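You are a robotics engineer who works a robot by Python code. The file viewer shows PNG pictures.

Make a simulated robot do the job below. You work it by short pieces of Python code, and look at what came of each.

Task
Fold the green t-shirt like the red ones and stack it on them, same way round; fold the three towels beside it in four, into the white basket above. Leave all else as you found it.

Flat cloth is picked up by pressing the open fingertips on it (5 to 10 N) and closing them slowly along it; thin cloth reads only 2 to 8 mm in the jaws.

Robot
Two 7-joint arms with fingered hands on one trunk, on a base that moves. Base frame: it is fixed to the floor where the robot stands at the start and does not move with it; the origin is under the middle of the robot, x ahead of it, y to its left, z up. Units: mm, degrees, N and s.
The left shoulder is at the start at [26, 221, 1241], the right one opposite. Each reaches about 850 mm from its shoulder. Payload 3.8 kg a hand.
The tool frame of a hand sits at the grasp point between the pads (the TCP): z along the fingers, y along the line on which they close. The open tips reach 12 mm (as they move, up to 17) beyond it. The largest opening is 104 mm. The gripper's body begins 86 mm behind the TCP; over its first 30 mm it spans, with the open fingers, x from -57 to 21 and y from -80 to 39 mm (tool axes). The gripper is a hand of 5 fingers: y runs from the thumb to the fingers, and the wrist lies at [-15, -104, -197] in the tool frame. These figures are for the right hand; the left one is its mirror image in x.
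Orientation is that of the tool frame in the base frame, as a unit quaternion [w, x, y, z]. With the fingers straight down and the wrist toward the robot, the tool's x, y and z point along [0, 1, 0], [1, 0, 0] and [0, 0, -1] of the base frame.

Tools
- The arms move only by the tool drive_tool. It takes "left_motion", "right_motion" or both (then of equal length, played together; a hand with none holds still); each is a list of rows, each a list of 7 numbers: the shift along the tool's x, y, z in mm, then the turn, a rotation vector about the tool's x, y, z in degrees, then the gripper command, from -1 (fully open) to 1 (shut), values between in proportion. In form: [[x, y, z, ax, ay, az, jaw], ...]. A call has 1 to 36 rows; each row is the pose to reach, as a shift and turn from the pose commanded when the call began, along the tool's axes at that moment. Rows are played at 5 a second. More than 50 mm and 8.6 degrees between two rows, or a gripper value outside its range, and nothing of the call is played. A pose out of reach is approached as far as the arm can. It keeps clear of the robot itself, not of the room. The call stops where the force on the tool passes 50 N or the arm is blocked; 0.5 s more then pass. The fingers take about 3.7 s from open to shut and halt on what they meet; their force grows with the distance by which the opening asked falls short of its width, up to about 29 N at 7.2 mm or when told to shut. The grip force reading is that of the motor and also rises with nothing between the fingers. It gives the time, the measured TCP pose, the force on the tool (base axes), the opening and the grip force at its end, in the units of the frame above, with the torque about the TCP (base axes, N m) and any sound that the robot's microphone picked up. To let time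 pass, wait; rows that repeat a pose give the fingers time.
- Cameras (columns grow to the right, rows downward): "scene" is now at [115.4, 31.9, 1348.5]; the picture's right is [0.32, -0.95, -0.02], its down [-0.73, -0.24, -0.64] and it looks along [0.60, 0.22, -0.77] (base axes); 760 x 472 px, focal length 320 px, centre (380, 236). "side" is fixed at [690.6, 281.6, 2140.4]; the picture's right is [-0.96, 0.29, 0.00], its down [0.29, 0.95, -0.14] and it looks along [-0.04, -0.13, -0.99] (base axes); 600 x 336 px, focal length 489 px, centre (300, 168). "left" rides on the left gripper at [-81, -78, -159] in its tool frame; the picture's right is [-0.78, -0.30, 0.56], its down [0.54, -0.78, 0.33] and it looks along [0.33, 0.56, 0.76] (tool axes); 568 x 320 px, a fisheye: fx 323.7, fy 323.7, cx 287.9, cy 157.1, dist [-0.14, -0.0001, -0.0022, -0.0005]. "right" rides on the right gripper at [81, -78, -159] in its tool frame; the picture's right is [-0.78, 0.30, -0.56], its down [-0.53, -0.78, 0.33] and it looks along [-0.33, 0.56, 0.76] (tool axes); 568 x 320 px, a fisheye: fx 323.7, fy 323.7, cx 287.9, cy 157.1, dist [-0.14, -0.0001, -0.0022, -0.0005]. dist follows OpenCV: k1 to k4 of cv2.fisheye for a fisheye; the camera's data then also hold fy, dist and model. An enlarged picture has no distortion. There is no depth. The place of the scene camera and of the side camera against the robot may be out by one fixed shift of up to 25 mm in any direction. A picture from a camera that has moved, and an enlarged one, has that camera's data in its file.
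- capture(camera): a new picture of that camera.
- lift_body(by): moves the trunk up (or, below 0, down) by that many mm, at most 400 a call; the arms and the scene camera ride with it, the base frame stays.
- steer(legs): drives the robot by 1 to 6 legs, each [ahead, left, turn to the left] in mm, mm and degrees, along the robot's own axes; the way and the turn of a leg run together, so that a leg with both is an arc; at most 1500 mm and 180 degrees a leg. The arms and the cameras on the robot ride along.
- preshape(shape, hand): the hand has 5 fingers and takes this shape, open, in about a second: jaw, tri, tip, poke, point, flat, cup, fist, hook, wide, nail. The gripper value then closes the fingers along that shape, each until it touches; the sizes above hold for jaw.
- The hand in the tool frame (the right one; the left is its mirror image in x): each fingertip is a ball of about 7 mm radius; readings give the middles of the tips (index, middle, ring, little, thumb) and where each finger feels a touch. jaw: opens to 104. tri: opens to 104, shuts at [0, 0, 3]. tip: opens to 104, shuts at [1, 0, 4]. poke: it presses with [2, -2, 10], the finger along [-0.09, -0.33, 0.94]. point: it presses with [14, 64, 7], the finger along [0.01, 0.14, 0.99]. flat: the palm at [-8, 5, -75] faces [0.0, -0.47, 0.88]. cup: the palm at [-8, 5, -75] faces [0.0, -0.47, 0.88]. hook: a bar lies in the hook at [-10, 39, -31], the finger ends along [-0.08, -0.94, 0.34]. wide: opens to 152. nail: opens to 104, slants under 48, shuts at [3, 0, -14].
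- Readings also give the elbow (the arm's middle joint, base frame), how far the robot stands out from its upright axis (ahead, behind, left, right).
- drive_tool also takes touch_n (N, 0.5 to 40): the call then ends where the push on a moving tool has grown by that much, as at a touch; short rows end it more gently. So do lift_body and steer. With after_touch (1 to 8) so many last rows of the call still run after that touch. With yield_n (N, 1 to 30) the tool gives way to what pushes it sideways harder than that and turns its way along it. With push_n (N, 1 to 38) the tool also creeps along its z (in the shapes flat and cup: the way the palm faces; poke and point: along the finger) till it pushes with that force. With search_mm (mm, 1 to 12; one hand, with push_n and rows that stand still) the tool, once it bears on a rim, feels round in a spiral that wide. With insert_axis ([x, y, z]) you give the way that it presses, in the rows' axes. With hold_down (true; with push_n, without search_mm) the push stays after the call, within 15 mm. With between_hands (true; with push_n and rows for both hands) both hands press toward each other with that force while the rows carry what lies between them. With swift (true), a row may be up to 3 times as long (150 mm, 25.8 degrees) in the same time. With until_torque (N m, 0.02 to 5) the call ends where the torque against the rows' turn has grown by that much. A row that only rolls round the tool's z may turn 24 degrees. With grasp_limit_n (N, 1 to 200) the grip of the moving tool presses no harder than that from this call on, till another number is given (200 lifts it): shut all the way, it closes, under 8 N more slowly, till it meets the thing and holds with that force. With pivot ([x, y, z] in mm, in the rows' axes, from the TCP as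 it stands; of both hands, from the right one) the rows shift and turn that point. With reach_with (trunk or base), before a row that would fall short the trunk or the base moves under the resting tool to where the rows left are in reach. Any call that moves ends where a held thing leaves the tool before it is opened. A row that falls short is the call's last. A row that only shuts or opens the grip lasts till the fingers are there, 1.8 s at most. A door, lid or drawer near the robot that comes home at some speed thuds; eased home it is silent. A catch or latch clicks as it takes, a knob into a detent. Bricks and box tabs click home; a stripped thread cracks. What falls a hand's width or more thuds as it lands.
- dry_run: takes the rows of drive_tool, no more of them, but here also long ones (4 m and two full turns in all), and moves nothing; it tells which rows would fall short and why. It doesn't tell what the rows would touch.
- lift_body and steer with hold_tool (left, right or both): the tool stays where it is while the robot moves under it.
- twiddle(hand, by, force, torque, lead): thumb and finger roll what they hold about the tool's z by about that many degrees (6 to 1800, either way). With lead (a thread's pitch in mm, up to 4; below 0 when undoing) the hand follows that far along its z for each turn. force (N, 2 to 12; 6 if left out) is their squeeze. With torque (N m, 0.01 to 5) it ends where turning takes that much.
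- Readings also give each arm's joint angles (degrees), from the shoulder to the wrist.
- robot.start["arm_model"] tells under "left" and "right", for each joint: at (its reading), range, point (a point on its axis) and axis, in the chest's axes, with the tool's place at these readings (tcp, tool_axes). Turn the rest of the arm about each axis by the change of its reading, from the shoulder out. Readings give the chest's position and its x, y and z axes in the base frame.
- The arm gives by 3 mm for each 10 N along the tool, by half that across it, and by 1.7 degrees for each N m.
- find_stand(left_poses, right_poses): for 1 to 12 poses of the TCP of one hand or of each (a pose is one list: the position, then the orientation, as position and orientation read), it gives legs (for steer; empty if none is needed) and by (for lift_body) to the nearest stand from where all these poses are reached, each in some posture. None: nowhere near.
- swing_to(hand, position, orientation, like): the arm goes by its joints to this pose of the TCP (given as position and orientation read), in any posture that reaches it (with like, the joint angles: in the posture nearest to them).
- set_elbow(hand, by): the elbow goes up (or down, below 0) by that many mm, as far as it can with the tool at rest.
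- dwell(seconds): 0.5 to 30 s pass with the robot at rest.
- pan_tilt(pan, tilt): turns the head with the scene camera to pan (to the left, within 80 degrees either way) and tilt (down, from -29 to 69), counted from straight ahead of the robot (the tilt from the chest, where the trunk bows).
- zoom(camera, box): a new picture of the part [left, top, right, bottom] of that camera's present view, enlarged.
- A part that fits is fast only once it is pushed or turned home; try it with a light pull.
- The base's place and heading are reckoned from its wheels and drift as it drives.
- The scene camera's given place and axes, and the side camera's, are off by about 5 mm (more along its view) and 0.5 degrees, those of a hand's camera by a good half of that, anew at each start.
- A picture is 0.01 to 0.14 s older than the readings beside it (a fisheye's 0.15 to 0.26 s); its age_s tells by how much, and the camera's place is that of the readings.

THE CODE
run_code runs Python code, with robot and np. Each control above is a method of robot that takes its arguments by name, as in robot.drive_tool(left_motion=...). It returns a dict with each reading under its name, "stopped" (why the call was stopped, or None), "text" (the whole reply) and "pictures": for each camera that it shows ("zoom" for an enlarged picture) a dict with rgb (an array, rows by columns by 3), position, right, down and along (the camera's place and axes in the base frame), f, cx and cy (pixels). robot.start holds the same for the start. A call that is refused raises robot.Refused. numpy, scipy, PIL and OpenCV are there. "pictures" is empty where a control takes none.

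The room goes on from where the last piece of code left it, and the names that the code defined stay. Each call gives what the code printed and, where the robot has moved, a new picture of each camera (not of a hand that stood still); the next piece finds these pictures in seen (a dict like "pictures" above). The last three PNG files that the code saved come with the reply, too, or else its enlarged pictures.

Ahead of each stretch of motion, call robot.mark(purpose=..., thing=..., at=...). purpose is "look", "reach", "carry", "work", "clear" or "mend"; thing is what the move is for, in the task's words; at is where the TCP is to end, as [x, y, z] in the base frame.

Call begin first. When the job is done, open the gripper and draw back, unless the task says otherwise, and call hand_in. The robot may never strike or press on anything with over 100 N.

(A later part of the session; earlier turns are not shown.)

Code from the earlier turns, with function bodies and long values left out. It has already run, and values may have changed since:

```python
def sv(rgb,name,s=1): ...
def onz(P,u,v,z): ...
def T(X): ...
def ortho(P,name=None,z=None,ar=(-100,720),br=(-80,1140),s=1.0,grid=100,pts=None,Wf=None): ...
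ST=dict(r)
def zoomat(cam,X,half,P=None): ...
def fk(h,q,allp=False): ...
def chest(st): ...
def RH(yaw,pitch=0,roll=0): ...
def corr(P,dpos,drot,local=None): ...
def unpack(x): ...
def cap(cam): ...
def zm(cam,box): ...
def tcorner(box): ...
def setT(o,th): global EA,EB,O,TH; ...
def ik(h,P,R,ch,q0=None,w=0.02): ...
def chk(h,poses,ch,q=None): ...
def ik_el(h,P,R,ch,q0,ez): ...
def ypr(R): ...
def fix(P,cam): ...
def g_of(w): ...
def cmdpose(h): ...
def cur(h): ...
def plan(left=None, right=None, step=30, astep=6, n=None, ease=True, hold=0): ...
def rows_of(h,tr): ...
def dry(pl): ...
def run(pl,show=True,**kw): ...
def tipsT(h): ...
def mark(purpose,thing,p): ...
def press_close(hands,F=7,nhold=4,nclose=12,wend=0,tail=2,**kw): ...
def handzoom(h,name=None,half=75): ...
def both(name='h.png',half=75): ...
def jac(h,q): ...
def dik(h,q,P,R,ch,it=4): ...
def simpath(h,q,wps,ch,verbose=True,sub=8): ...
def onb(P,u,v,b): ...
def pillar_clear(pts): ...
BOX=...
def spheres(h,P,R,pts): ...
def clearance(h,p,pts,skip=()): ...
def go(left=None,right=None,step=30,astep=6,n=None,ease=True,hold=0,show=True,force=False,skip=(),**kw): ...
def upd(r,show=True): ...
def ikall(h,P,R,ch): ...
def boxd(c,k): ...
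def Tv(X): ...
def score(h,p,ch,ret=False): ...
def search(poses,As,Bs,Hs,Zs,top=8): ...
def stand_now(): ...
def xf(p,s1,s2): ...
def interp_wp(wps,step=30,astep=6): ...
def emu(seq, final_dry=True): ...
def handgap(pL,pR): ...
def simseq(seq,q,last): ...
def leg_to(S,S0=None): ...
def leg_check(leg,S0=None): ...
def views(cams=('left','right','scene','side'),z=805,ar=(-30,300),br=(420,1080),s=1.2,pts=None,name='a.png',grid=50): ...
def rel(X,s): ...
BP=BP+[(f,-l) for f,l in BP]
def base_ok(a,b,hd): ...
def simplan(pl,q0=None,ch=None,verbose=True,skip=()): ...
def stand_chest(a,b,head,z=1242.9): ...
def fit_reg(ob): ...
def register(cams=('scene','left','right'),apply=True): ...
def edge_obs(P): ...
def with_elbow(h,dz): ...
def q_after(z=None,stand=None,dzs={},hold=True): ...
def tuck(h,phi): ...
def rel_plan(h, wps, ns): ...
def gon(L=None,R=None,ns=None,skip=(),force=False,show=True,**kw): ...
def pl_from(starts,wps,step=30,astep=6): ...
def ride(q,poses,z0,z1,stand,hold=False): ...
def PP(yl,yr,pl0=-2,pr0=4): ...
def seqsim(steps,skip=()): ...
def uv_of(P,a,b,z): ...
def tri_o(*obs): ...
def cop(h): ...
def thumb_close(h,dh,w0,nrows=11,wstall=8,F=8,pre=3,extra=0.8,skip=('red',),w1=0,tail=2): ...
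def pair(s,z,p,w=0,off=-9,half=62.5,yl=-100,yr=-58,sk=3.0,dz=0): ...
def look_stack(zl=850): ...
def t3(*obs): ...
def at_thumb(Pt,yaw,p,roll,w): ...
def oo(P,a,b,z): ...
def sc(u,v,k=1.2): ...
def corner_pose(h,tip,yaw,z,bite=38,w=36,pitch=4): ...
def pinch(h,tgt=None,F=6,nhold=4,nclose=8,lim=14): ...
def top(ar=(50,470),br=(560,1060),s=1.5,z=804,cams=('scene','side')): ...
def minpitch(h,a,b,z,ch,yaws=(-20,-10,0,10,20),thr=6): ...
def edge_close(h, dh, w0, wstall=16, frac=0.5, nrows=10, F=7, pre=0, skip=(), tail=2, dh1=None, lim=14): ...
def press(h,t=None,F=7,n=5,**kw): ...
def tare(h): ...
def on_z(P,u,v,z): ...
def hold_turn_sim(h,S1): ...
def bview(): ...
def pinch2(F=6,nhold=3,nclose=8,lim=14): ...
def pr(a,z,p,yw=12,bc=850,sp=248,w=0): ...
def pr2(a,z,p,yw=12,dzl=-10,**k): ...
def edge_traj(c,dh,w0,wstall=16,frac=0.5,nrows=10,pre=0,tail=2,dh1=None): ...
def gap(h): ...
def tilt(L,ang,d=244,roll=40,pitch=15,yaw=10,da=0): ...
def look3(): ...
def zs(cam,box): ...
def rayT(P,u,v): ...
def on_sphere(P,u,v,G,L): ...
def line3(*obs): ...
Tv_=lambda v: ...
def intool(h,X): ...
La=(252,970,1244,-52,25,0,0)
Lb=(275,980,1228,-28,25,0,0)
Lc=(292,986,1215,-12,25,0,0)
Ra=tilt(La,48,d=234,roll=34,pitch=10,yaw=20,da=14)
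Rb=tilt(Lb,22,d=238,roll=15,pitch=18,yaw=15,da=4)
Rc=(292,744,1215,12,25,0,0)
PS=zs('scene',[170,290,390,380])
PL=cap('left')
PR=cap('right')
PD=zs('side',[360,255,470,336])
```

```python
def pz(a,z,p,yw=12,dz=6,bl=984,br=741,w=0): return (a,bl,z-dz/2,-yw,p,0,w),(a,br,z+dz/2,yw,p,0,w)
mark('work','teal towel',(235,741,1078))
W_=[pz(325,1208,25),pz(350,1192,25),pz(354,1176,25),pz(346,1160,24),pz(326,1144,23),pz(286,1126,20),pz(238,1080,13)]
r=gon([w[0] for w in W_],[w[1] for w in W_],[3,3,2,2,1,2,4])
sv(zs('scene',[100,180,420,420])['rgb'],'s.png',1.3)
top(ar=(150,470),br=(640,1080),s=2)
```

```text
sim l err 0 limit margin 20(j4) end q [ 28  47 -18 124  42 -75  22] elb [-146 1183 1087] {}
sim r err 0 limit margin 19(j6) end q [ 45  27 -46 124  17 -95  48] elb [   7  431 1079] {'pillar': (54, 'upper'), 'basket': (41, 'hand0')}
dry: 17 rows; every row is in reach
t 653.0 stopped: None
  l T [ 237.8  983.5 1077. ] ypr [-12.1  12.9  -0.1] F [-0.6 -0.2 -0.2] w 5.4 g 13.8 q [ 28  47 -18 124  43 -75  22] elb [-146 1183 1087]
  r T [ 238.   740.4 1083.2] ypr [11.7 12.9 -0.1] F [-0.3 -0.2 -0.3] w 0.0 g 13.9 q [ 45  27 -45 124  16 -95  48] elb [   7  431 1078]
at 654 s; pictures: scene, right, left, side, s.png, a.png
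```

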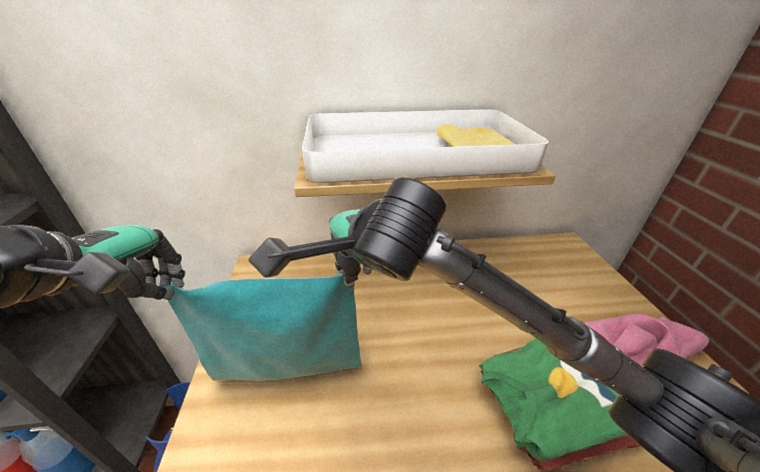

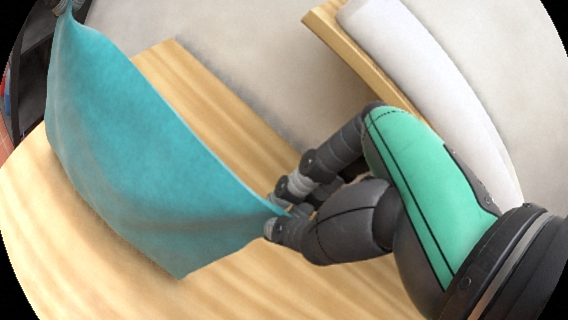

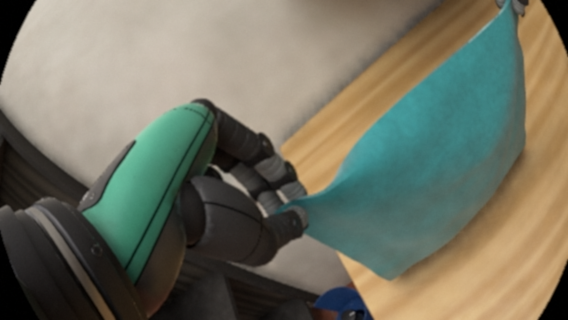

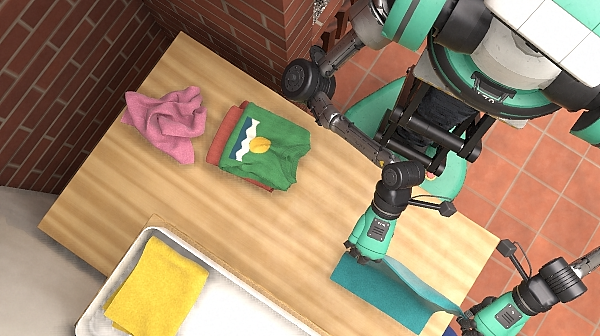

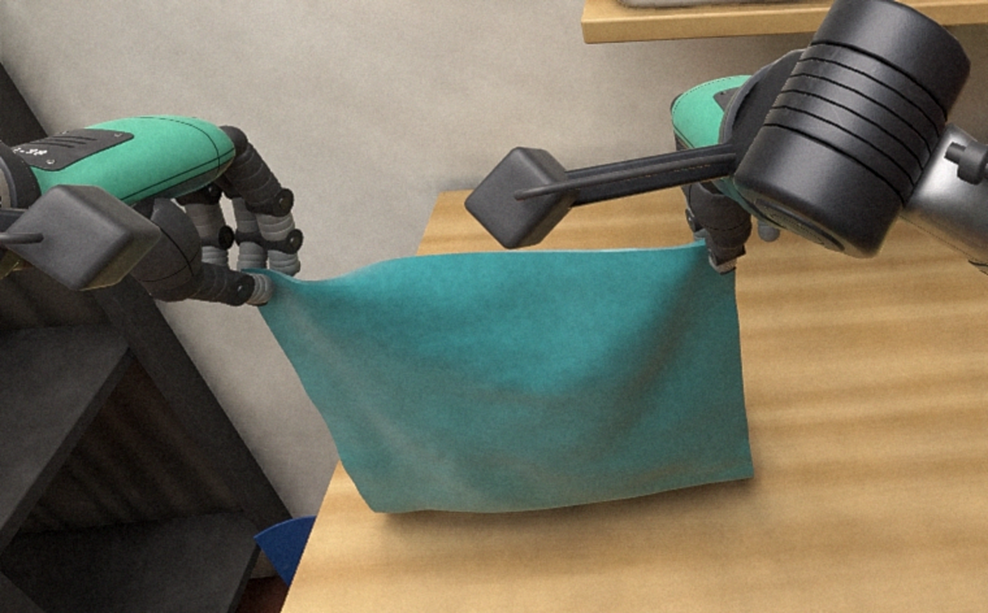

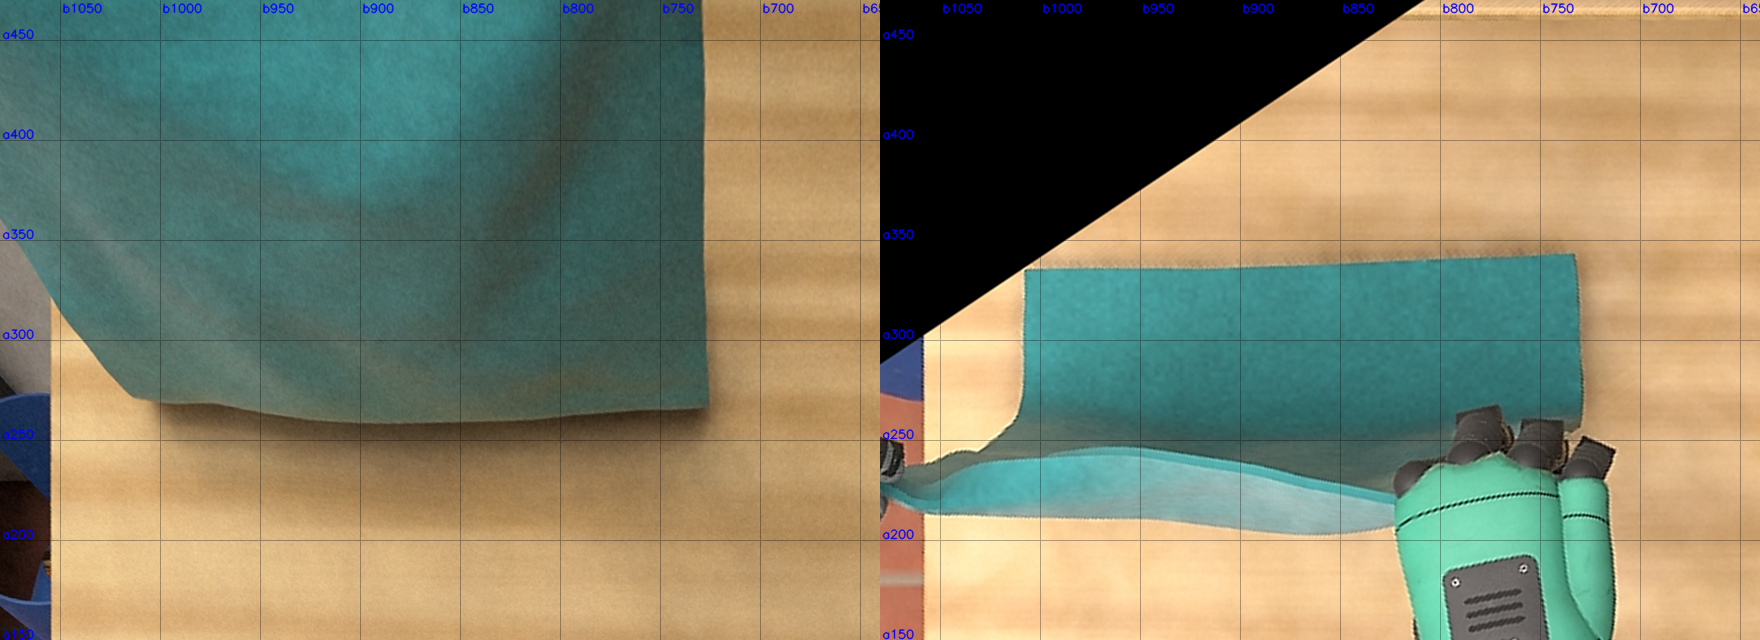

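```python
def pz2(a,z,p,yw=12,da=6,bl=991,br=748,w=0): return (a-da/2,bl,z,-yw,p,0,w),(a+da/2,br,z,yw,p,0,w)
mark('work','teal towel',(280,748,890))
W_=[pz2(194,1036,7,bl=987,br=744),pz2(140,966,-3),pz2(211,941,-10),pz2(277,890,-18)]
r=go([w[0] for w in W_],[w[1] for w in W_],step=20)
sv(zs('scene',[100,200,420,440])['rgb'],'s.png',1.3)
top(ar=(100,420),br=(640,1080),s=2); both()
```

```text
sim l err 0 limit margin 11(j4) end q [ 41  30 -36  82  41 -82   9] elb [ -72 1113 1071] {}
sim r err 0 limit margin 15(j4) end q [ 46  15 -49  80  30 -86  36] elb [  16  493 1068] {'pillar': (32, 'upper')}
sim arms gap 42 ('hand4', 'hand4', 16)
dry: 17 rows; every row is in reach
t 657.6 stopped: None
  l T [274.  992.2 890.6] ypr [-12.  -17.8   0.4] F [-0.1 -0.3 -0.2] w 5.1 g 13.9 q [ 40  30 -35  82  40 -82   9] elb [ -74 1112 1071]
  r T [280.5 748.6 889.8] ypr [ 12.3 -17.9   0.1] F [-0.2 -0.2  0.2] w 0.0 g 14.3 q [ 46  15 -49  80  30 -86  36] elb [  16  493 1068]
at 658 s; pictures: scene, right, left, side, s.png, a.png, h.png
```

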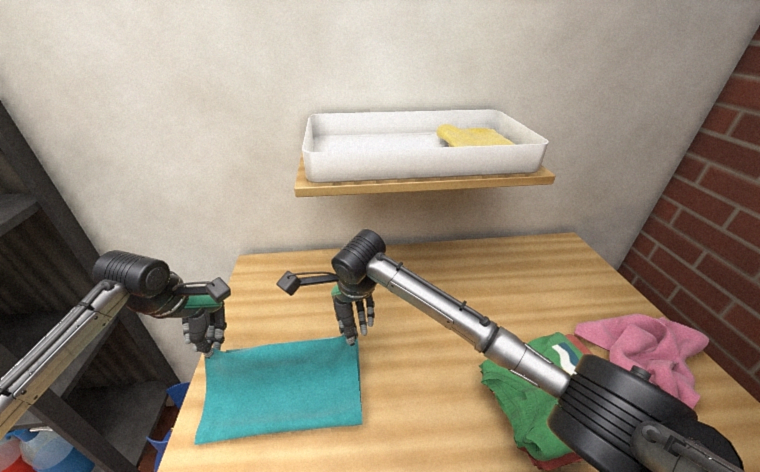

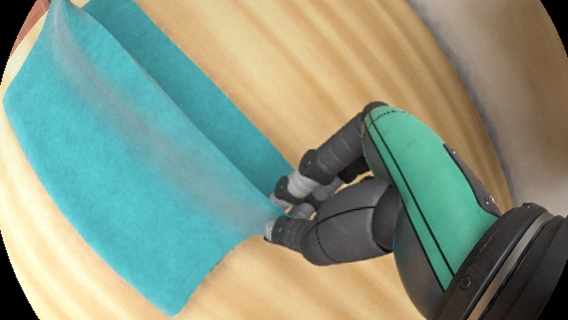

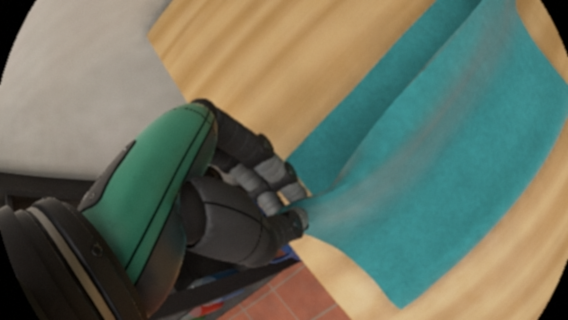

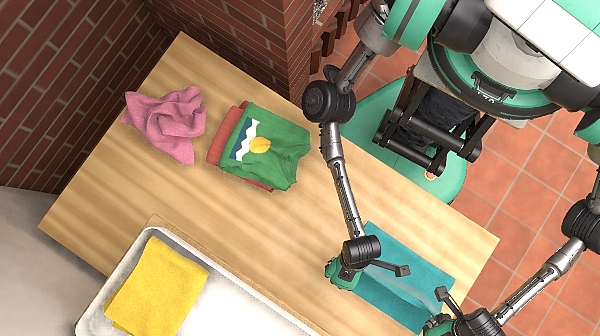

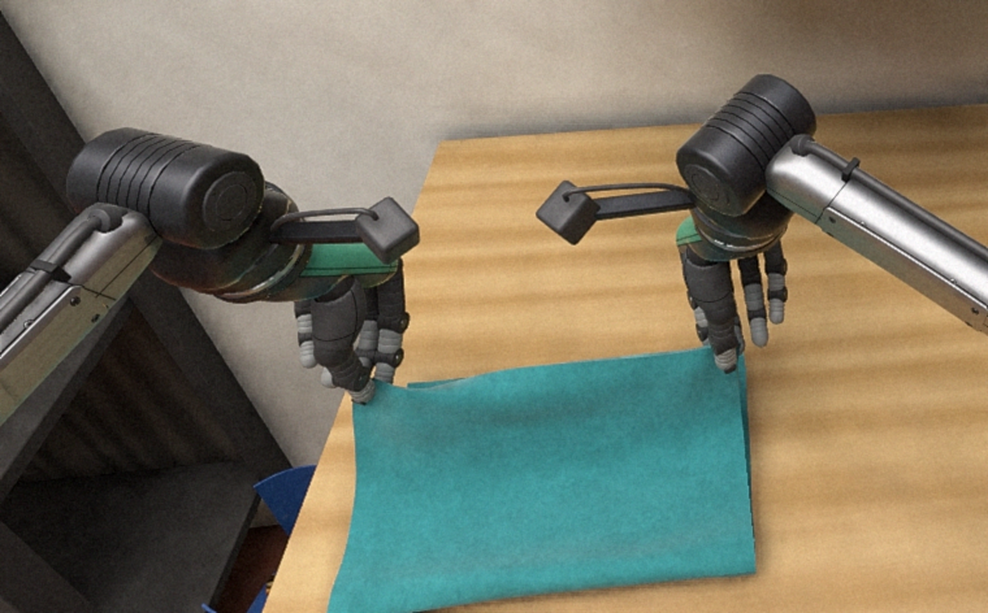

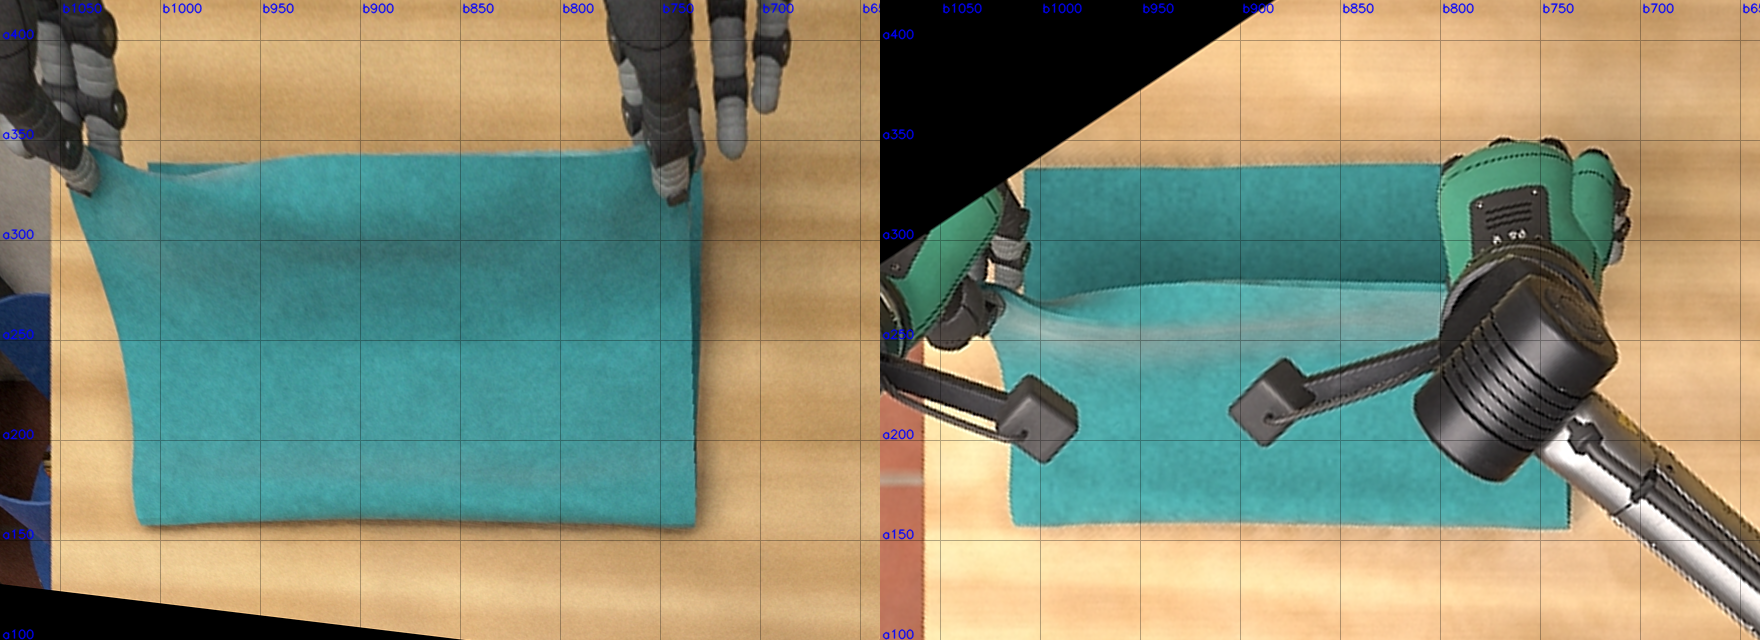

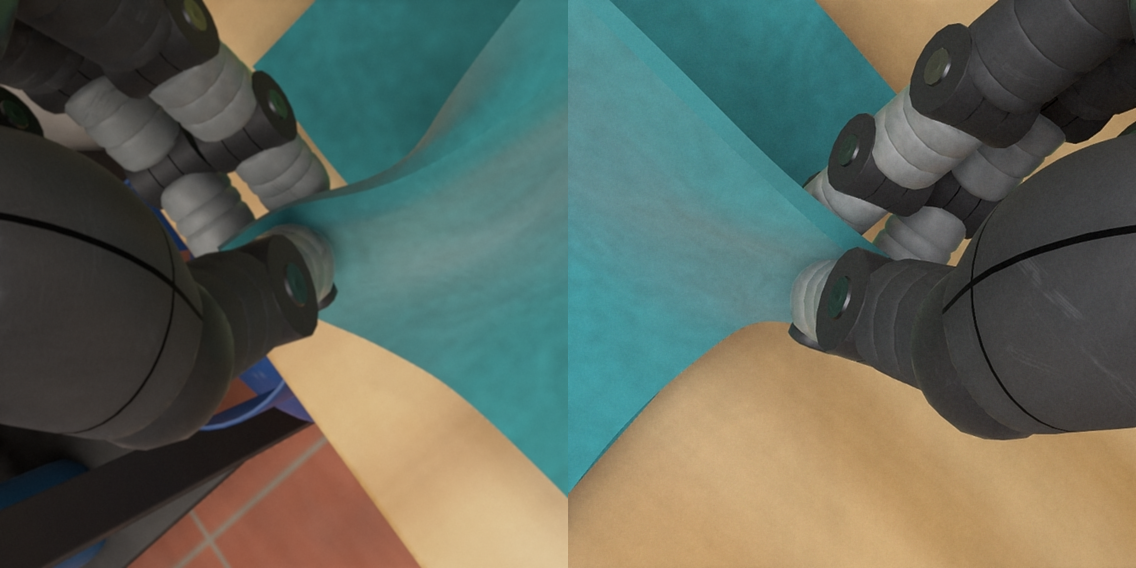

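```python
mark('work','teal towel',(331,745,826))
Lw=[(304,990,856,-12,-23,0,0),(323,989,826,-12,-26,0,0)]; Rw=[(311,746,856,12,-23,0,0),(331,745,826,12,-26,0,0)]
r=go(Lw,Rw,step=16)
top(ar=(100,420),br=(640,1080),s=2); both()
print(BOX)
```

```text
sim l err 0 limit margin 33(j6) end q [ 55  13 -40  42  39 -73  -3] elb [  -4 1038 1105] {'table': (28, 'hand0')}
sim r err 0 limit margin 23(j2) end q [ 57   0 -49  39  34 -73  22] elb [  46  569 1110] {'shelf': (61, 'hand5'), 'table': (28, 'hand0')}
sim arms gap 33 ('hand4', 'hand4', 6)
dry: 7 rows; every row is in reach
t 659.7 stopped: None
  l T [322.8 988.7 825.3] ypr [-11.9 -26.1  -0.1] F [-0.5 -0.5 -0.1] w 5.1 g 14.0 q [ 55  13 -40  42  39 -73  -3] elb [  -4 1037 1105]
  r T [331.3 745.4 827. ] ypr [ 12.  -25.8  -0. ] F [-0.3  0.4 -0.2] w 0.0 g 14.0 q [ 57   1 -48  40  34 -73  22] elb [  45  567 1108]
{'pillar': ((-184, -600, 0), (-56, 326, 2500)), 'shelf': ((420, 328, 1106), (700, 830, 1132)), 'basket': ((424, 348, 1132), (436, 815, 1195)), 'table': ((0, 0, 770), (670, 1060, 800)), 'wall': ((685, -600, 0), (900, 3000, 2500)), 'rack': ((250, 1420, 0), (700, 3000, 2000)), 'grill': ((-900, -600, 0), (-184, 335, 800)), 'red': ((45, 258, 790), (270, 400, 882)), 'red2': ((45, 400, 790), (238, 520, 878)), 'bskR': ((424, 346, 1132), (678, 358, 1195)), 'bskL': ((424, 806, 1132), (678, 818, 1195)), 'bskF': ((666, 346, 1132), (680, 818, 1195))}
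at 660 s; pictures: scene, right, left, side, a.png, h.png
```

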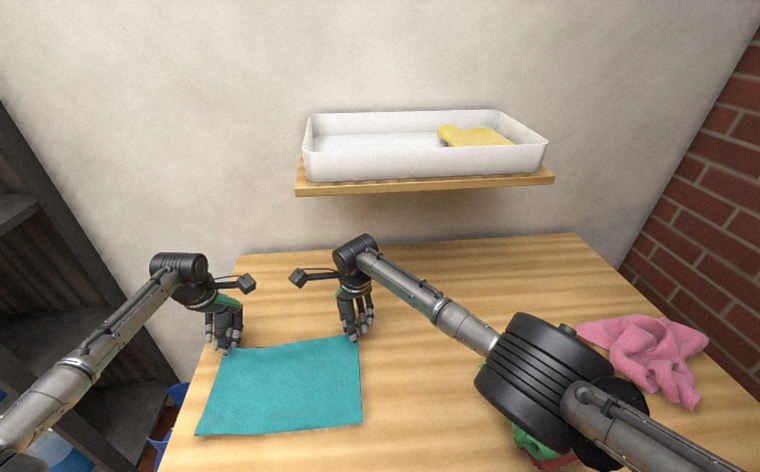

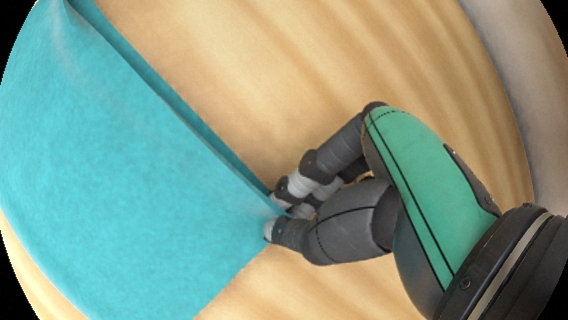

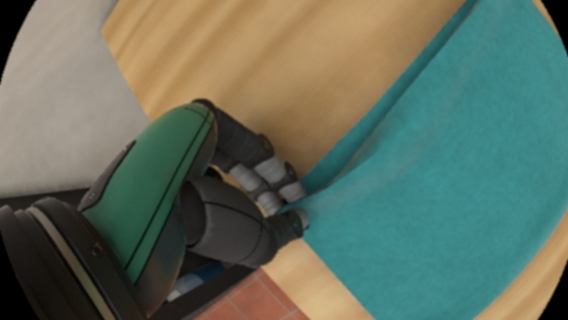

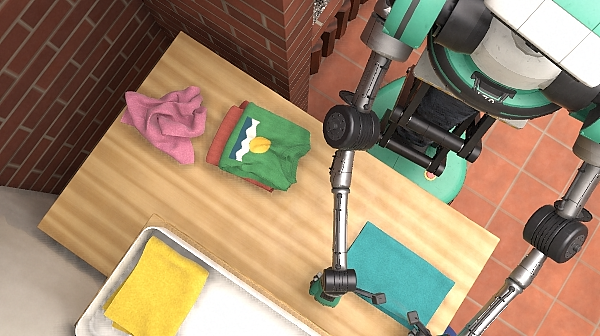

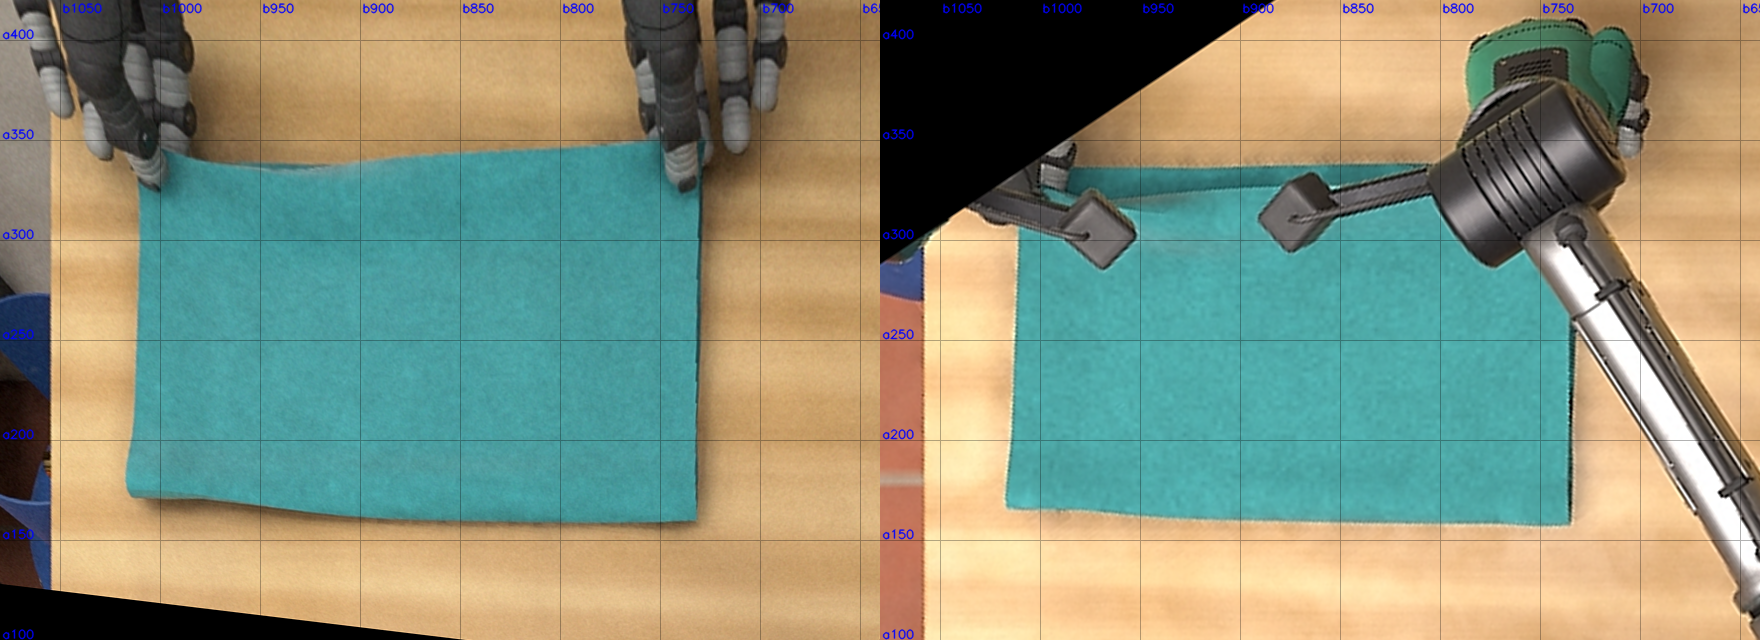

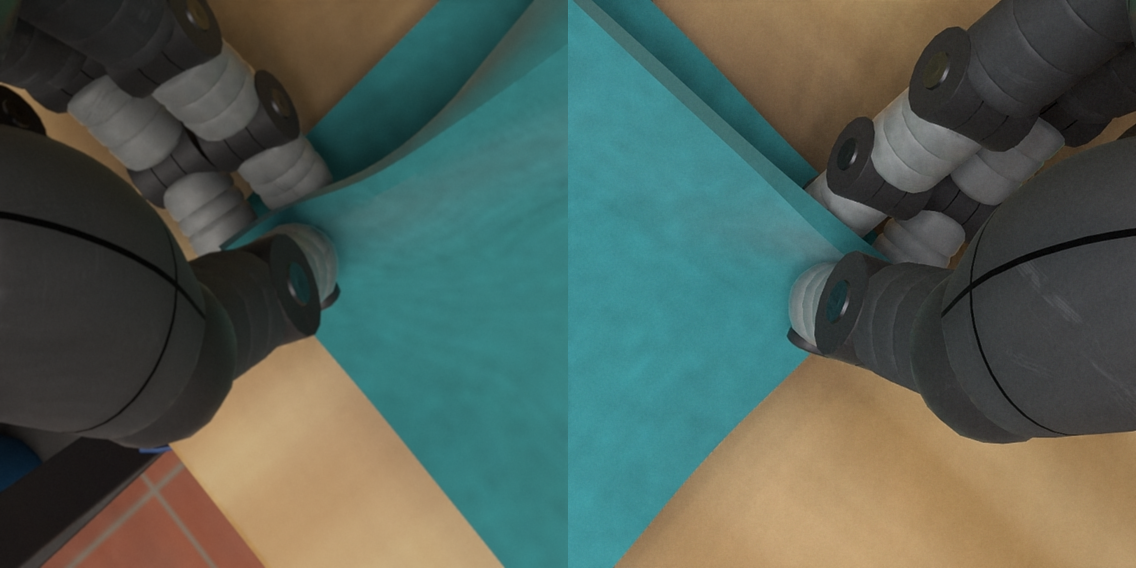

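```python
def fold_poses(yR=90,yL=-88,b0=745,b1=998,pe=-14,aR=322,aL=178):
    bm=(b0+b1)/2
    Rp=[(aR,b0,812,yR,5,0,44),(aR,bm,925,yR,0,0,0),(aR,b1,832,yR,pe,0,0)]
    Lp=[(aL,b0,812,yL,-5,0,44),(aL,bm,925,yL,0,0,0),(aL,b1,832,yL,-pe,0,0)]
    return Lp,Rp
res=[]
for yR in (90,70):
  Lp,Rp=fold_poses(yR=yR)
  for a0 in (-248,-215):
    for b0 in (745,800,860):
      for hd in (5,15,26):
        if base_ok(a0,b0,hd)<20: continue
        for z in (1260,1215,1170):
            ch=stand_chest(a0,b0,hd,z=z)
            s=[score('left',p,ch) for p in Lp]+[score('right',p,ch) for p in Rp]
            res.append((round(min(s)),yR,a0,b0,hd,z,np.round(s).astype(int).tolist()))
for r_ in sorted(res,reverse=True)[:25]: print(r_)
print()
for r_ in res:
    if r_[2]==-248 and r_[3]==745: print(r_)
```

```text
(21, 70, -215, 860, 15, 1215, [21, 45, 53, 36, 21, 35])
(21, 70, -215, 860, 15, 1170, [22, 41, 46, 31, 21, 35])
(21, 70, -215, 860, 5, 1215, [33, 36, 45, 36, 21, 23])
(21, 70, -215, 860, 5, 1170, [35, 31, 37, 32, 21, 28])
(21, 70, -215, 800, 15, 1215, [31, 43, 50, 36, 21, 27])
(21, 70, -215, 800, 15, 1170, [33, 38, 49, 34, 21, 33])
(21, 70, -215, 745, 26, 1215, [26, 48, 39, 36, 21, 30])
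(21, 70, -215, 745, 26, 1170, [28, 49, 42, 35, 21, 35])
(21, 70, -248, 860, 5, 1170, [33, 39, 44, 36, 21, 22])
(21, 70, -248, 800, 15, 1170, [30, 47, 48, 33, 21, 26])
(21, 70, -248, 745, 26, 1170, [23, 44, 38, 35, 21, 29])
(20, 70, -248, 745, 26, 1215, [21, 42, 30, 36, 21, 20])
(19, 70, -215, 800, 26, 1170, [19, 43, 46, 34, 21, 35])
(19, 70, -215, 745, 26, 1260, [23, 46, 30, 36, 21, 19])
(19, 70, -215, 745, 15, 1170, [42, 37, 44, 32, 21, 19])
(19, 70, -248, 860, 15, 1170, [19, 45, 52, 34, 21, 35])
(18, 70, -215, 860, 15, 1260, [18, 46, 48, 36, 21, 30])
(17, 70, -215, 800, 26, 1215, [17, 41, 43, 36, 21, 35])
(16, 70, -215, 800, 15, 1260, [28, 49, 45, 36, 21, 16])
(16, 70, -248, 860, 15, 1215, [16, 44, 48, 36, 21, 30])
(15, 70, -248, 800, 26, 1170, [15, 38, 43, 33, 21, 35])
(15, 70, -248, 800, 15, 1215, [27, 51, 46, 36, 21, 15])
(14, 70, -215, 860, 5, 1260, [30, 42, 53, 36, 21, 14])
(14, 70, -215, 800, 26, 1260, [14, 39, 35, 36, 21, 32])
(13, 70, -215, 800, 5, 1170, [45, 29, 40, 33, 21, 13])

(-99, 90, -248, 745, 5, 1260, [46, 47, 42, 16, 8, -99])
(-99, 90, -248, 745, 5, 1215, [50, 41, 46, 26, 8, -99])
(-99, 90, -248, 745, 5, 1170, [47, 36, 45, 26, 8, -99])
(-99, 90, -248, 745, 15, 1260, [32, 52, 33, 26, 8, -99])
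(-99, 90, -248, 745, 15, 1215, [36, 51, 42, 26, 8, -99])
(-99, 90, -248, 745, 15, 1170, [39, 46, 43, 26, 8, -99])
(-99, 90, -248, 745, 26, 1260, [16, 40, 18, 26, 8, -99])
(8, 90, -248, 745, 26, 1215, [21, 42, 30, 26, 8, 9])
(8, 90, -248, 745, 26, 1170, [23, 44, 38, 26, 8, 23])
(-99, 70, -248, 745, 5, 1260, [46, 47, 42, 32, 21, -99])
(-99, 70, -248, 745, 5, 1215, [50, 41, 46, 34, 21, -99])
(-99, 70, -248, 745, 5, 1170, [47, 36, 45, 30, 21, -99])
(-99, 70, -248, 745, 15, 1260, [32, 52, 33, 36, 21, -99])
(-99, 70, -248, 745, 15, 1215, [36, 51, 42, 33, 21, -99])
(1, 70, -248, 745, 15, 1170, [39, 46, 43, 32, 21, 1])
(-99, 70, -248, 745, 26, 1260, [16, 40, 18, 36, 21, -99])
(20, 70, -248, 745, 26, 1215, [21, 42, 30, 36, 21, 20])
(21, 70, -248, 745, 26, 1170, [23, 44, 38, 35, 21, 29])
at 660 s; pictures: none, as the robot has not moved
```

```python
print({k:v for k,v in ST.items() if not k.startswith(('left','right','pictures','text'))})
print(ST['text'][-1200:])
print(BP)
for a0 in (-248,-235,-225):
  ch=stand_chest(a0,745,26,z=1260)
  print(a0,base_ok(a0,745,26),[ (b,aR,pe,round(score('right',(aR,b,832,70,pe,0,0),ch))) for b in (998,970,940) for aR in (322,) for pe in (-14,-5)])
sv(zs('side',[330,60,560,260])['rgb'],'s.png',1.6)
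```

```text
{'stopped': None, 'clock': 659.7, 'trunk travel left (down, up)': [-334.0, 122.0], 'robot x, y, heading': [186.5, 60.7, 45.6], 'stands out': [670.0, 380.0, 340.0, 360.0], 'chest position': [178.1, 50.4, 1263.5], 'chest axes': [[0.7006, 0.7123, -0.041], [-0.7129, 0.7012, -0.0001], [0.0287, 0.0293, 0.9992]], 'head pan, tilt': [-12.1, 32.9]}
clock: 659.7
left_position: [464.2, 615.5, 825.3]
left_orientation: [-0.115, 0.499, 0.837, -0.194]
left_force: [0.0, -0.7, -0.1]
left_moment: [0.04, -0.07, 0.02]
left_width: 5.1
left_grasp_force: 14.0
left_shape: jaw
left_fingertips: [[-5.5, 10.9, 4.2], [11.1, 9.0, 2.8], [27.9, 5.1, -0.4], [41.8, 7.4, -12.7], [-1.4, -5.7, 1.6]]
left_joint angles: [54.8, 13.3, -39.8, 41.5, 38.9, -73.4, -3.2]
left_elbow: [184.1, 441.1, 1105.0]
right_position: [628.1, 435.6, 827.0]
right_orientation: [-0.072, 0.315, 0.923, -0.211]
right_force: [-0.5, 0.1, -0.2]
right_moment: [0.06, 0.02, -0.01]
right_width: 0.0
right_grasp_force: 14.0
right_shape: jaw
right_fingertips: [[8.2, 5.2, 5.1], [-9.9, 3.8, 4.6], [-28.2, 0.1, 0.6], [-43.3, 1.8, -13.2], [1.2, -10.0, 3.7]]
right_joint angles: [56.8, 0.7, -48.2, 39.6, 33.7, -73.4, 22.0]
right_elbow: [525.1, 113.8, 1107.9]
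trunk travel left (down, up): [-334.0, 122.0]
robot x, y, heading: [186.5, 60.7, 45.6]
stands out: [670.0, 380.0, 340.0, 360.0]
chest position: [178.1, 50.4, 1263.5]
chest axes: [[0.7006, 0.7123, -0.041], [-0.7129, 0.7012, -0.0001], [0.0287, 0.0293, 0.9992]]
head pan, tilt: [-12.1, 32.9]
[(215, 0), (214, 75), (212, 150), (205, 225), (185, 265), (160, 297), (100, 295), (40, 287), (-110, 212), (-300, 130), (-380, 0), (215, 0), (214, -75), (212, -150), (205, -225), (185, -265), (160, -297), (100, -295), (40, -287), (-110, -212), (-300, -130), (-380, 0)]
-248 129.59659530383837 [(998, 322, -14, -99), (998, 322, -5, 19), (970, 322, -14, 15), (970, 322, -5, 26), (940, 322, -14, 24), (940, 322, -5, 26)]
-235 119.79292070784786 [(998, 322, -14, 9), (998, 322, -5, 23), (970, 322, -14, 21), (970, 322, -5, 28), (940, 322, -14, 24), (940, 322, -5, 26)]
-225 112.69261577270066 [(998, 322, -14, 15), (998, 322, -5, 26), (970, 322, -14, 24), (970, 322, -5, 28), (940, 322, -14, 24), (940, 322, -5, 26)]
at 660 s; pictures: s.png
```

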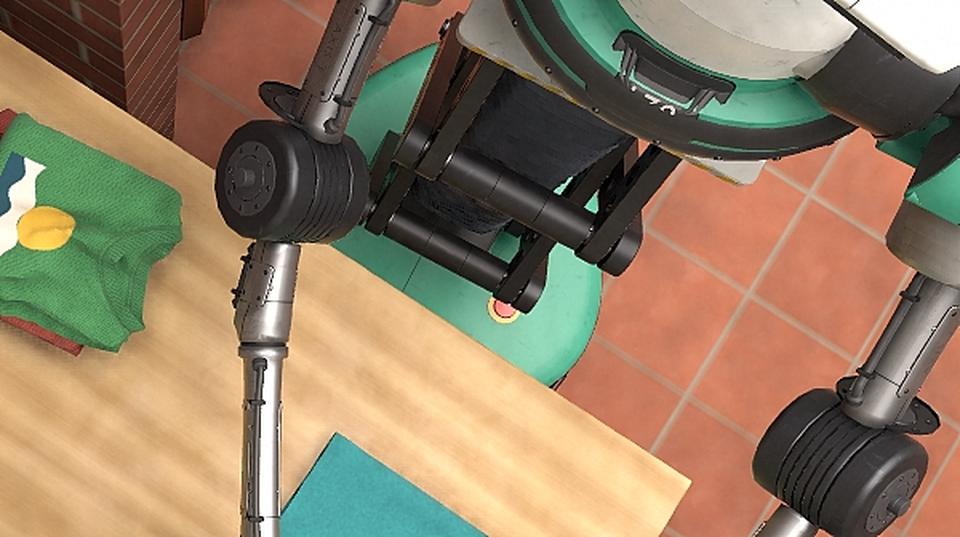

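```python
import linecache
ks=sorted([k for k in linecache.cache if k.startswith('code') and k[4:].isdigit()],key=lambda k:int(k[4:]))
idx=[i for i,k in enumerate(ks) if 'edge_traj(' in ''.join(linecache.cache[k][2]) and int(k[4:])<293]
print([ks[i] for i in idx])
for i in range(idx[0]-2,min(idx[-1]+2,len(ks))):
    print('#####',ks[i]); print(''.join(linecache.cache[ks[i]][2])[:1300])
```

```text
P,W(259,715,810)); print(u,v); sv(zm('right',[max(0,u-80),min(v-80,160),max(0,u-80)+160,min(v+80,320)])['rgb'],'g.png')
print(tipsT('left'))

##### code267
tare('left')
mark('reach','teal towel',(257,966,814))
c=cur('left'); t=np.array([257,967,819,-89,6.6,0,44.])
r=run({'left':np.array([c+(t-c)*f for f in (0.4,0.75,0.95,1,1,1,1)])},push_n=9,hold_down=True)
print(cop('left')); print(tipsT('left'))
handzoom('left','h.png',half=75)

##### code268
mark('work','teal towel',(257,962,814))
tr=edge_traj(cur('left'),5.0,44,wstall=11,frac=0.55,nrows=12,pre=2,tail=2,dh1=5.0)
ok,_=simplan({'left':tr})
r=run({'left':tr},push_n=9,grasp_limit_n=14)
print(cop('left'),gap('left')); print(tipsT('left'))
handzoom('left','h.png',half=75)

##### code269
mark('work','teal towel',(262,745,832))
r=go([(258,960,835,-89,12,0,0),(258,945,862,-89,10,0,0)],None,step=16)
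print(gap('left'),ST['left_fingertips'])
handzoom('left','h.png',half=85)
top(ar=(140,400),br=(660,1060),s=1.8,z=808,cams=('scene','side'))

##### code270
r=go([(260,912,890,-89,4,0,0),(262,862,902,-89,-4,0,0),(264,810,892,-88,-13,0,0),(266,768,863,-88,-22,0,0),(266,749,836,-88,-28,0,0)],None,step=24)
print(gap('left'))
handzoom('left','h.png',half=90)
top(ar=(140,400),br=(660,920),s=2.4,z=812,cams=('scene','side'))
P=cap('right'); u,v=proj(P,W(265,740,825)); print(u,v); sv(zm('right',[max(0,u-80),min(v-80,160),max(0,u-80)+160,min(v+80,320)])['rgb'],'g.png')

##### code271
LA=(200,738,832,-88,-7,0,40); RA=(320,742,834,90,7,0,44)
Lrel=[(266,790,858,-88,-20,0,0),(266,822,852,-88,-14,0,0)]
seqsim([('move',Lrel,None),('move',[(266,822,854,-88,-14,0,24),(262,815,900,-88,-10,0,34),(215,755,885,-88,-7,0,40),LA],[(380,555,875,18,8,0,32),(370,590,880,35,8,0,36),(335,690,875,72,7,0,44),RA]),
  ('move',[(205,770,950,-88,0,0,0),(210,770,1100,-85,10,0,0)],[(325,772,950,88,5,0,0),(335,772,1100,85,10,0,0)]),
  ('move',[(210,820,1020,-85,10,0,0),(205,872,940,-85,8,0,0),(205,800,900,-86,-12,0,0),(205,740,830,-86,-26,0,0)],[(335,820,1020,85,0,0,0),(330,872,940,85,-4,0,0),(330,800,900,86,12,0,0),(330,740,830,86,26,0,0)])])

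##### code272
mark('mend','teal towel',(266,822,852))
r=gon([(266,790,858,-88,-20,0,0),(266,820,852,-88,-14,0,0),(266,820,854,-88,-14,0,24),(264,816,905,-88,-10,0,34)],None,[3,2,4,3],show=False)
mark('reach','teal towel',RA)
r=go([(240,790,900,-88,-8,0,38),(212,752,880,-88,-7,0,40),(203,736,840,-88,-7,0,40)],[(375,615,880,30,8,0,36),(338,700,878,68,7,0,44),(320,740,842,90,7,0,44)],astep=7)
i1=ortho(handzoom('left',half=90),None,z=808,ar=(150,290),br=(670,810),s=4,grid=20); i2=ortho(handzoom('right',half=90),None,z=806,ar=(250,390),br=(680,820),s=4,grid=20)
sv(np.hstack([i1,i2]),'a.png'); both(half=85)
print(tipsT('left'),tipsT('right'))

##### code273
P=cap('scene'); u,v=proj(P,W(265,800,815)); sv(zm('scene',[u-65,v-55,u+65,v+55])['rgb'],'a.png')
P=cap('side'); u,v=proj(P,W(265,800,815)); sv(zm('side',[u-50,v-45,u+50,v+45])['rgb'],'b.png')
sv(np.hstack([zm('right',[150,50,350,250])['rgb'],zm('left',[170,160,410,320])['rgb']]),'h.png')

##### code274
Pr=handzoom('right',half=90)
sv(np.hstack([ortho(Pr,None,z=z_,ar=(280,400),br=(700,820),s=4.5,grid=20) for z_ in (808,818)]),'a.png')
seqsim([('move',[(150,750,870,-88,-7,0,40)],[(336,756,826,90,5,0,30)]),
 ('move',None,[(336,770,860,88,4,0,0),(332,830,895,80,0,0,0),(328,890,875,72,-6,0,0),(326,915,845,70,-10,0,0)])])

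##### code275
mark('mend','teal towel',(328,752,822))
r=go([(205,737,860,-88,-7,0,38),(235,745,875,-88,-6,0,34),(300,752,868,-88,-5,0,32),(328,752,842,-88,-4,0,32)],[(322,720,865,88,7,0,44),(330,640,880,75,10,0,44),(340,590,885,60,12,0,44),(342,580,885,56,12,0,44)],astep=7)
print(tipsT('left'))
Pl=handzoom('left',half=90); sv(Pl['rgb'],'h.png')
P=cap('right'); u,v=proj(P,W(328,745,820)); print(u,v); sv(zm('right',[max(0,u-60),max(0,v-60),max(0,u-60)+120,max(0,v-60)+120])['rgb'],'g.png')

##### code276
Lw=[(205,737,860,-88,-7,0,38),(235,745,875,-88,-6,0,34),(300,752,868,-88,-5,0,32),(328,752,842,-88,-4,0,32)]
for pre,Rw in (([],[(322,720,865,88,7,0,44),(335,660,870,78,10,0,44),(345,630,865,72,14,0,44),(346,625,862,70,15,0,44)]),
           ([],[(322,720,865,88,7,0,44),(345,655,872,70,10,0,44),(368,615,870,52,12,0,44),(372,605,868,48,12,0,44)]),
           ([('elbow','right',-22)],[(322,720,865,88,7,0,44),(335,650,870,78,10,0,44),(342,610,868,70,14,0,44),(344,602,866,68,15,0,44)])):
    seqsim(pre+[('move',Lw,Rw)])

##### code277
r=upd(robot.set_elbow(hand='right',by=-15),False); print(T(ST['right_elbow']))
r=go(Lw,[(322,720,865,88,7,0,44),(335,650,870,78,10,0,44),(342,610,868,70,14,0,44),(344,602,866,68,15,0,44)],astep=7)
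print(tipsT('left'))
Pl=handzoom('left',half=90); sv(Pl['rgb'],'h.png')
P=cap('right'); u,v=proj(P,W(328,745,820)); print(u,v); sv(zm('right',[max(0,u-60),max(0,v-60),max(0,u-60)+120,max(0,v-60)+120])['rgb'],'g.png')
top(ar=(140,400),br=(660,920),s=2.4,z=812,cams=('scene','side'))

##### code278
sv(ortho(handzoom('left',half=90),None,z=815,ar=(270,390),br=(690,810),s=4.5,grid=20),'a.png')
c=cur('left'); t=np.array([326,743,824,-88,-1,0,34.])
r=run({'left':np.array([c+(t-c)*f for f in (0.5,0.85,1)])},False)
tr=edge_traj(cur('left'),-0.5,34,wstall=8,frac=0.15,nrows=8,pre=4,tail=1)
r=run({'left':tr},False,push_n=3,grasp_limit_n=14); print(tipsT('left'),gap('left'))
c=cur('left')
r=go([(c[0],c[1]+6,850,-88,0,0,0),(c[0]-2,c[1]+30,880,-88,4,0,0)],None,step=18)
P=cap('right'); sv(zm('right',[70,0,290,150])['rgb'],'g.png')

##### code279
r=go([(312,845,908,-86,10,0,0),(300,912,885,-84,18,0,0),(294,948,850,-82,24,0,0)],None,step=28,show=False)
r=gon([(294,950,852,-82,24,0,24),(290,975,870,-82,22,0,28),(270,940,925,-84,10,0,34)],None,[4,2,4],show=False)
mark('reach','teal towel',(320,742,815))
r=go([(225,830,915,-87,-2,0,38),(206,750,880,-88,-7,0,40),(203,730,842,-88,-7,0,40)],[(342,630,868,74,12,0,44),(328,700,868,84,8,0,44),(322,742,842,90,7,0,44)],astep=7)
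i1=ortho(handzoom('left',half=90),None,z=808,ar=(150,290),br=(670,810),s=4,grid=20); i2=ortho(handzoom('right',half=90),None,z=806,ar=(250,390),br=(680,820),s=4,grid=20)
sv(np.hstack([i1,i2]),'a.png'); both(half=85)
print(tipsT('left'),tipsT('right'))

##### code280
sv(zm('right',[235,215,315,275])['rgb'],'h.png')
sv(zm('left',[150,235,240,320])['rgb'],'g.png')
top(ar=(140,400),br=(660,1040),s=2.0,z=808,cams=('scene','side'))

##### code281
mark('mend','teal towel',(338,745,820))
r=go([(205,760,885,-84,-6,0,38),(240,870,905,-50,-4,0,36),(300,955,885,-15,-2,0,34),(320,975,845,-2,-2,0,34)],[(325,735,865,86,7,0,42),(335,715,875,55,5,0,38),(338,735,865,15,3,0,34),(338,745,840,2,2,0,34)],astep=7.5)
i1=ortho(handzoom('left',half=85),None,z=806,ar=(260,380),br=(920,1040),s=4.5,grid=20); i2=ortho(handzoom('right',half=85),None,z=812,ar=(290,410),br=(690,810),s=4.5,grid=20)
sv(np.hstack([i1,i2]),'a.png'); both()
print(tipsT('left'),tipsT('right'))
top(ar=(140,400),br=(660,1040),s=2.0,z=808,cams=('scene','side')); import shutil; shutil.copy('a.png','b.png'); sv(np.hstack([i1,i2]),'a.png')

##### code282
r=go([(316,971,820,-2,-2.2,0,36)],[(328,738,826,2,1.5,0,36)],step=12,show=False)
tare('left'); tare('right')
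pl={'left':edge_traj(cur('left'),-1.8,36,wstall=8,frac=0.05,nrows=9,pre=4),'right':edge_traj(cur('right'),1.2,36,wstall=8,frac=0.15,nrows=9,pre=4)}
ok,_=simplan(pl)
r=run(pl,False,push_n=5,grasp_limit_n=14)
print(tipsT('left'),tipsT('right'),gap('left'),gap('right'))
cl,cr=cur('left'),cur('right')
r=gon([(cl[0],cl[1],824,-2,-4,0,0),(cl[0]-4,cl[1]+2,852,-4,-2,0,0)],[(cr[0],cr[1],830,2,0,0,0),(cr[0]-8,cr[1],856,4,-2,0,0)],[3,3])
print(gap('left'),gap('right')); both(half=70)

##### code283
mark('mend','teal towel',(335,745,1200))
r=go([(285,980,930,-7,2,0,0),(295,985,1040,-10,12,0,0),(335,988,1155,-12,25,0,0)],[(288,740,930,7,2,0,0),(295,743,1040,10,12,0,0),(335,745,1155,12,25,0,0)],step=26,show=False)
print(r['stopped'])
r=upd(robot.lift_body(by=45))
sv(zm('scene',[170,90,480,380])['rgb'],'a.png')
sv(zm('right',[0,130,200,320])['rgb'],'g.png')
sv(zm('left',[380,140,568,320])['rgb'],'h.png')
at 660 s; pictures: none, as the robot has not moved
```

```python
Lw=[(336,987,870,-14,-18,0,28),(290,930,905,-42,-8,0,34),(205,790,895,-78,-6,0,40),(180,738,846,-88,-7,0,40)]
Rw=[(346,745,870,16,-18,0,28),(340,745,890,50,-4,0,38),(326,746,876,80,4,0,44),(322,750,846,86,6,0,44)]
seqsim([('move',[(323,989,826,-12,-26,0,24),(338,987,832,-12,-25,0,26)],[(331,745,826,12,-26,0,24),(346,747,832,12,-25,0,26)]),('move',Lw,Rw)])
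```

```text
-- move 
sim l err 0 limit margin 29(j4) end q [ 60   9 -40  31  39 -70  -6] elb [   9 1019 1126] {'table': (28, 'hand0')}
sim r err 0 limit margin 19(j2) end q [ 61  -3 -47  28  35 -69  18] elb [  50  591 1132] {'shelf': (49, 'hand5'), 'basket': (68, 'hand5'), 'table': (30, 'hand0')}
sim arms gap 30 ('hand4', 'hand4', 1)
-- move 
sim l err 0 limit margin 29(j4) end q [ 39  13 -53  82  58 -75 -47] elb [ -61 1028 1042] {'table': (35, 'hand0')}
sim r err 0 limit margin 19(j2) end q [ 50  13 -42  49  78 -66 -71] elb [  27  502 1085] {'shelf': (39, 'hand5'), 'basket': (57, 'hand5'), 'table': (35, 'hand0')}
sim arms gap 28 ('hand0', 'hand0', 12)
at 660 s; pictures: none, as the robot has not moved
```

```python
mark('clear','teal towel',(346,747,832))
r=gon([(323,989,826,-12,-26,0,24),(338,987,832,-12,-25,0,26)],[(331,745,826,12,-26,0,24),(346,747,832,12,-25,0,26)],[4,2],show=False)
mark('reach','teal towel',(322,750,846))
r=go(Lw,Rw,astep=7)
i1=ortho(handzoom('left',half=90),None,z=808,ar=(120,260),br=(670,810),s=4,grid=20); i2=ortho(handzoom('right',half=90),None,z=806,ar=(250,390),br=(680,820),s=4,grid=20)
sv(np.hstack([i1,i2]),'b.png'); both(half=85)
print(tipsT('left').round(),tipsT('right').round())
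top(ar=(100,420),br=(640,1080),s=2)
```

```text
sim l err 0 limit margin 33(j4) end q [ 58  11 -40  35  39 -71  -5] elb [   7 1026 1118] {'table': (28, 'hand0')}
sim r err 0 limit margin 20(j2) end q [ 60  -2 -48  31  34 -70  19] elb [  52  583 1125] {'shelf': (49, 'hand5'), 'basket': (68, 'hand5'), 'table': (28, 'hand0')}
sim arms gap 30 ('hand4', 'hand4', 5)
dry: 6 rows; every row is in reach
sim l err 0 limit margin 36(j6) end q [ 39  14 -53  83  58 -75 -46] elb [ -59 1030 1040] {'table': (54, 'hand0')}
sim r err 0 limit margin 25(j2) end q [ 50  14 -43  51  78 -66 -70] elb [  29  498 1082] {'shelf': (39, 'hand5'), 'basket': (57, 'hand5'), 'table': (54, 'hand0')}
sim arms gap 29 ('hand0', 'hand0', 11)
dry: 17 rows; every row is in reach
t 665.1 stopped: None
  l T [180.1 737.1 846.7] ypr [-87.9  -6.9  -0. ] F [-0.1 -0.   0.2] w 38.1 g 0.0 q [ 39  14 -53  84  58 -75 -46] elb [ -58 1031 1041]
  r T [322.9 750.1 846.2] ypr [85.7  6.  -0. ] F [-0.1 -0.1 -0.4] w 44.0 g 0.2 q [ 50  14 -42  51  78 -66 -70] elb [  28  497 1081]
[[175. 710. 839.]
 [191. 712. 839.]
 [209. 712. 842.]
 [224. 709. 855.]
 [180. 765. 848.]] [[320. 780. 846.]
 [336. 778. 845.]
 [353. 777. 849.]
 [368. 776. 862.]
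 [320. 720. 840.]]
at 665 s; pictures: scene, right, left, side, b.png, h.png, a.png
```

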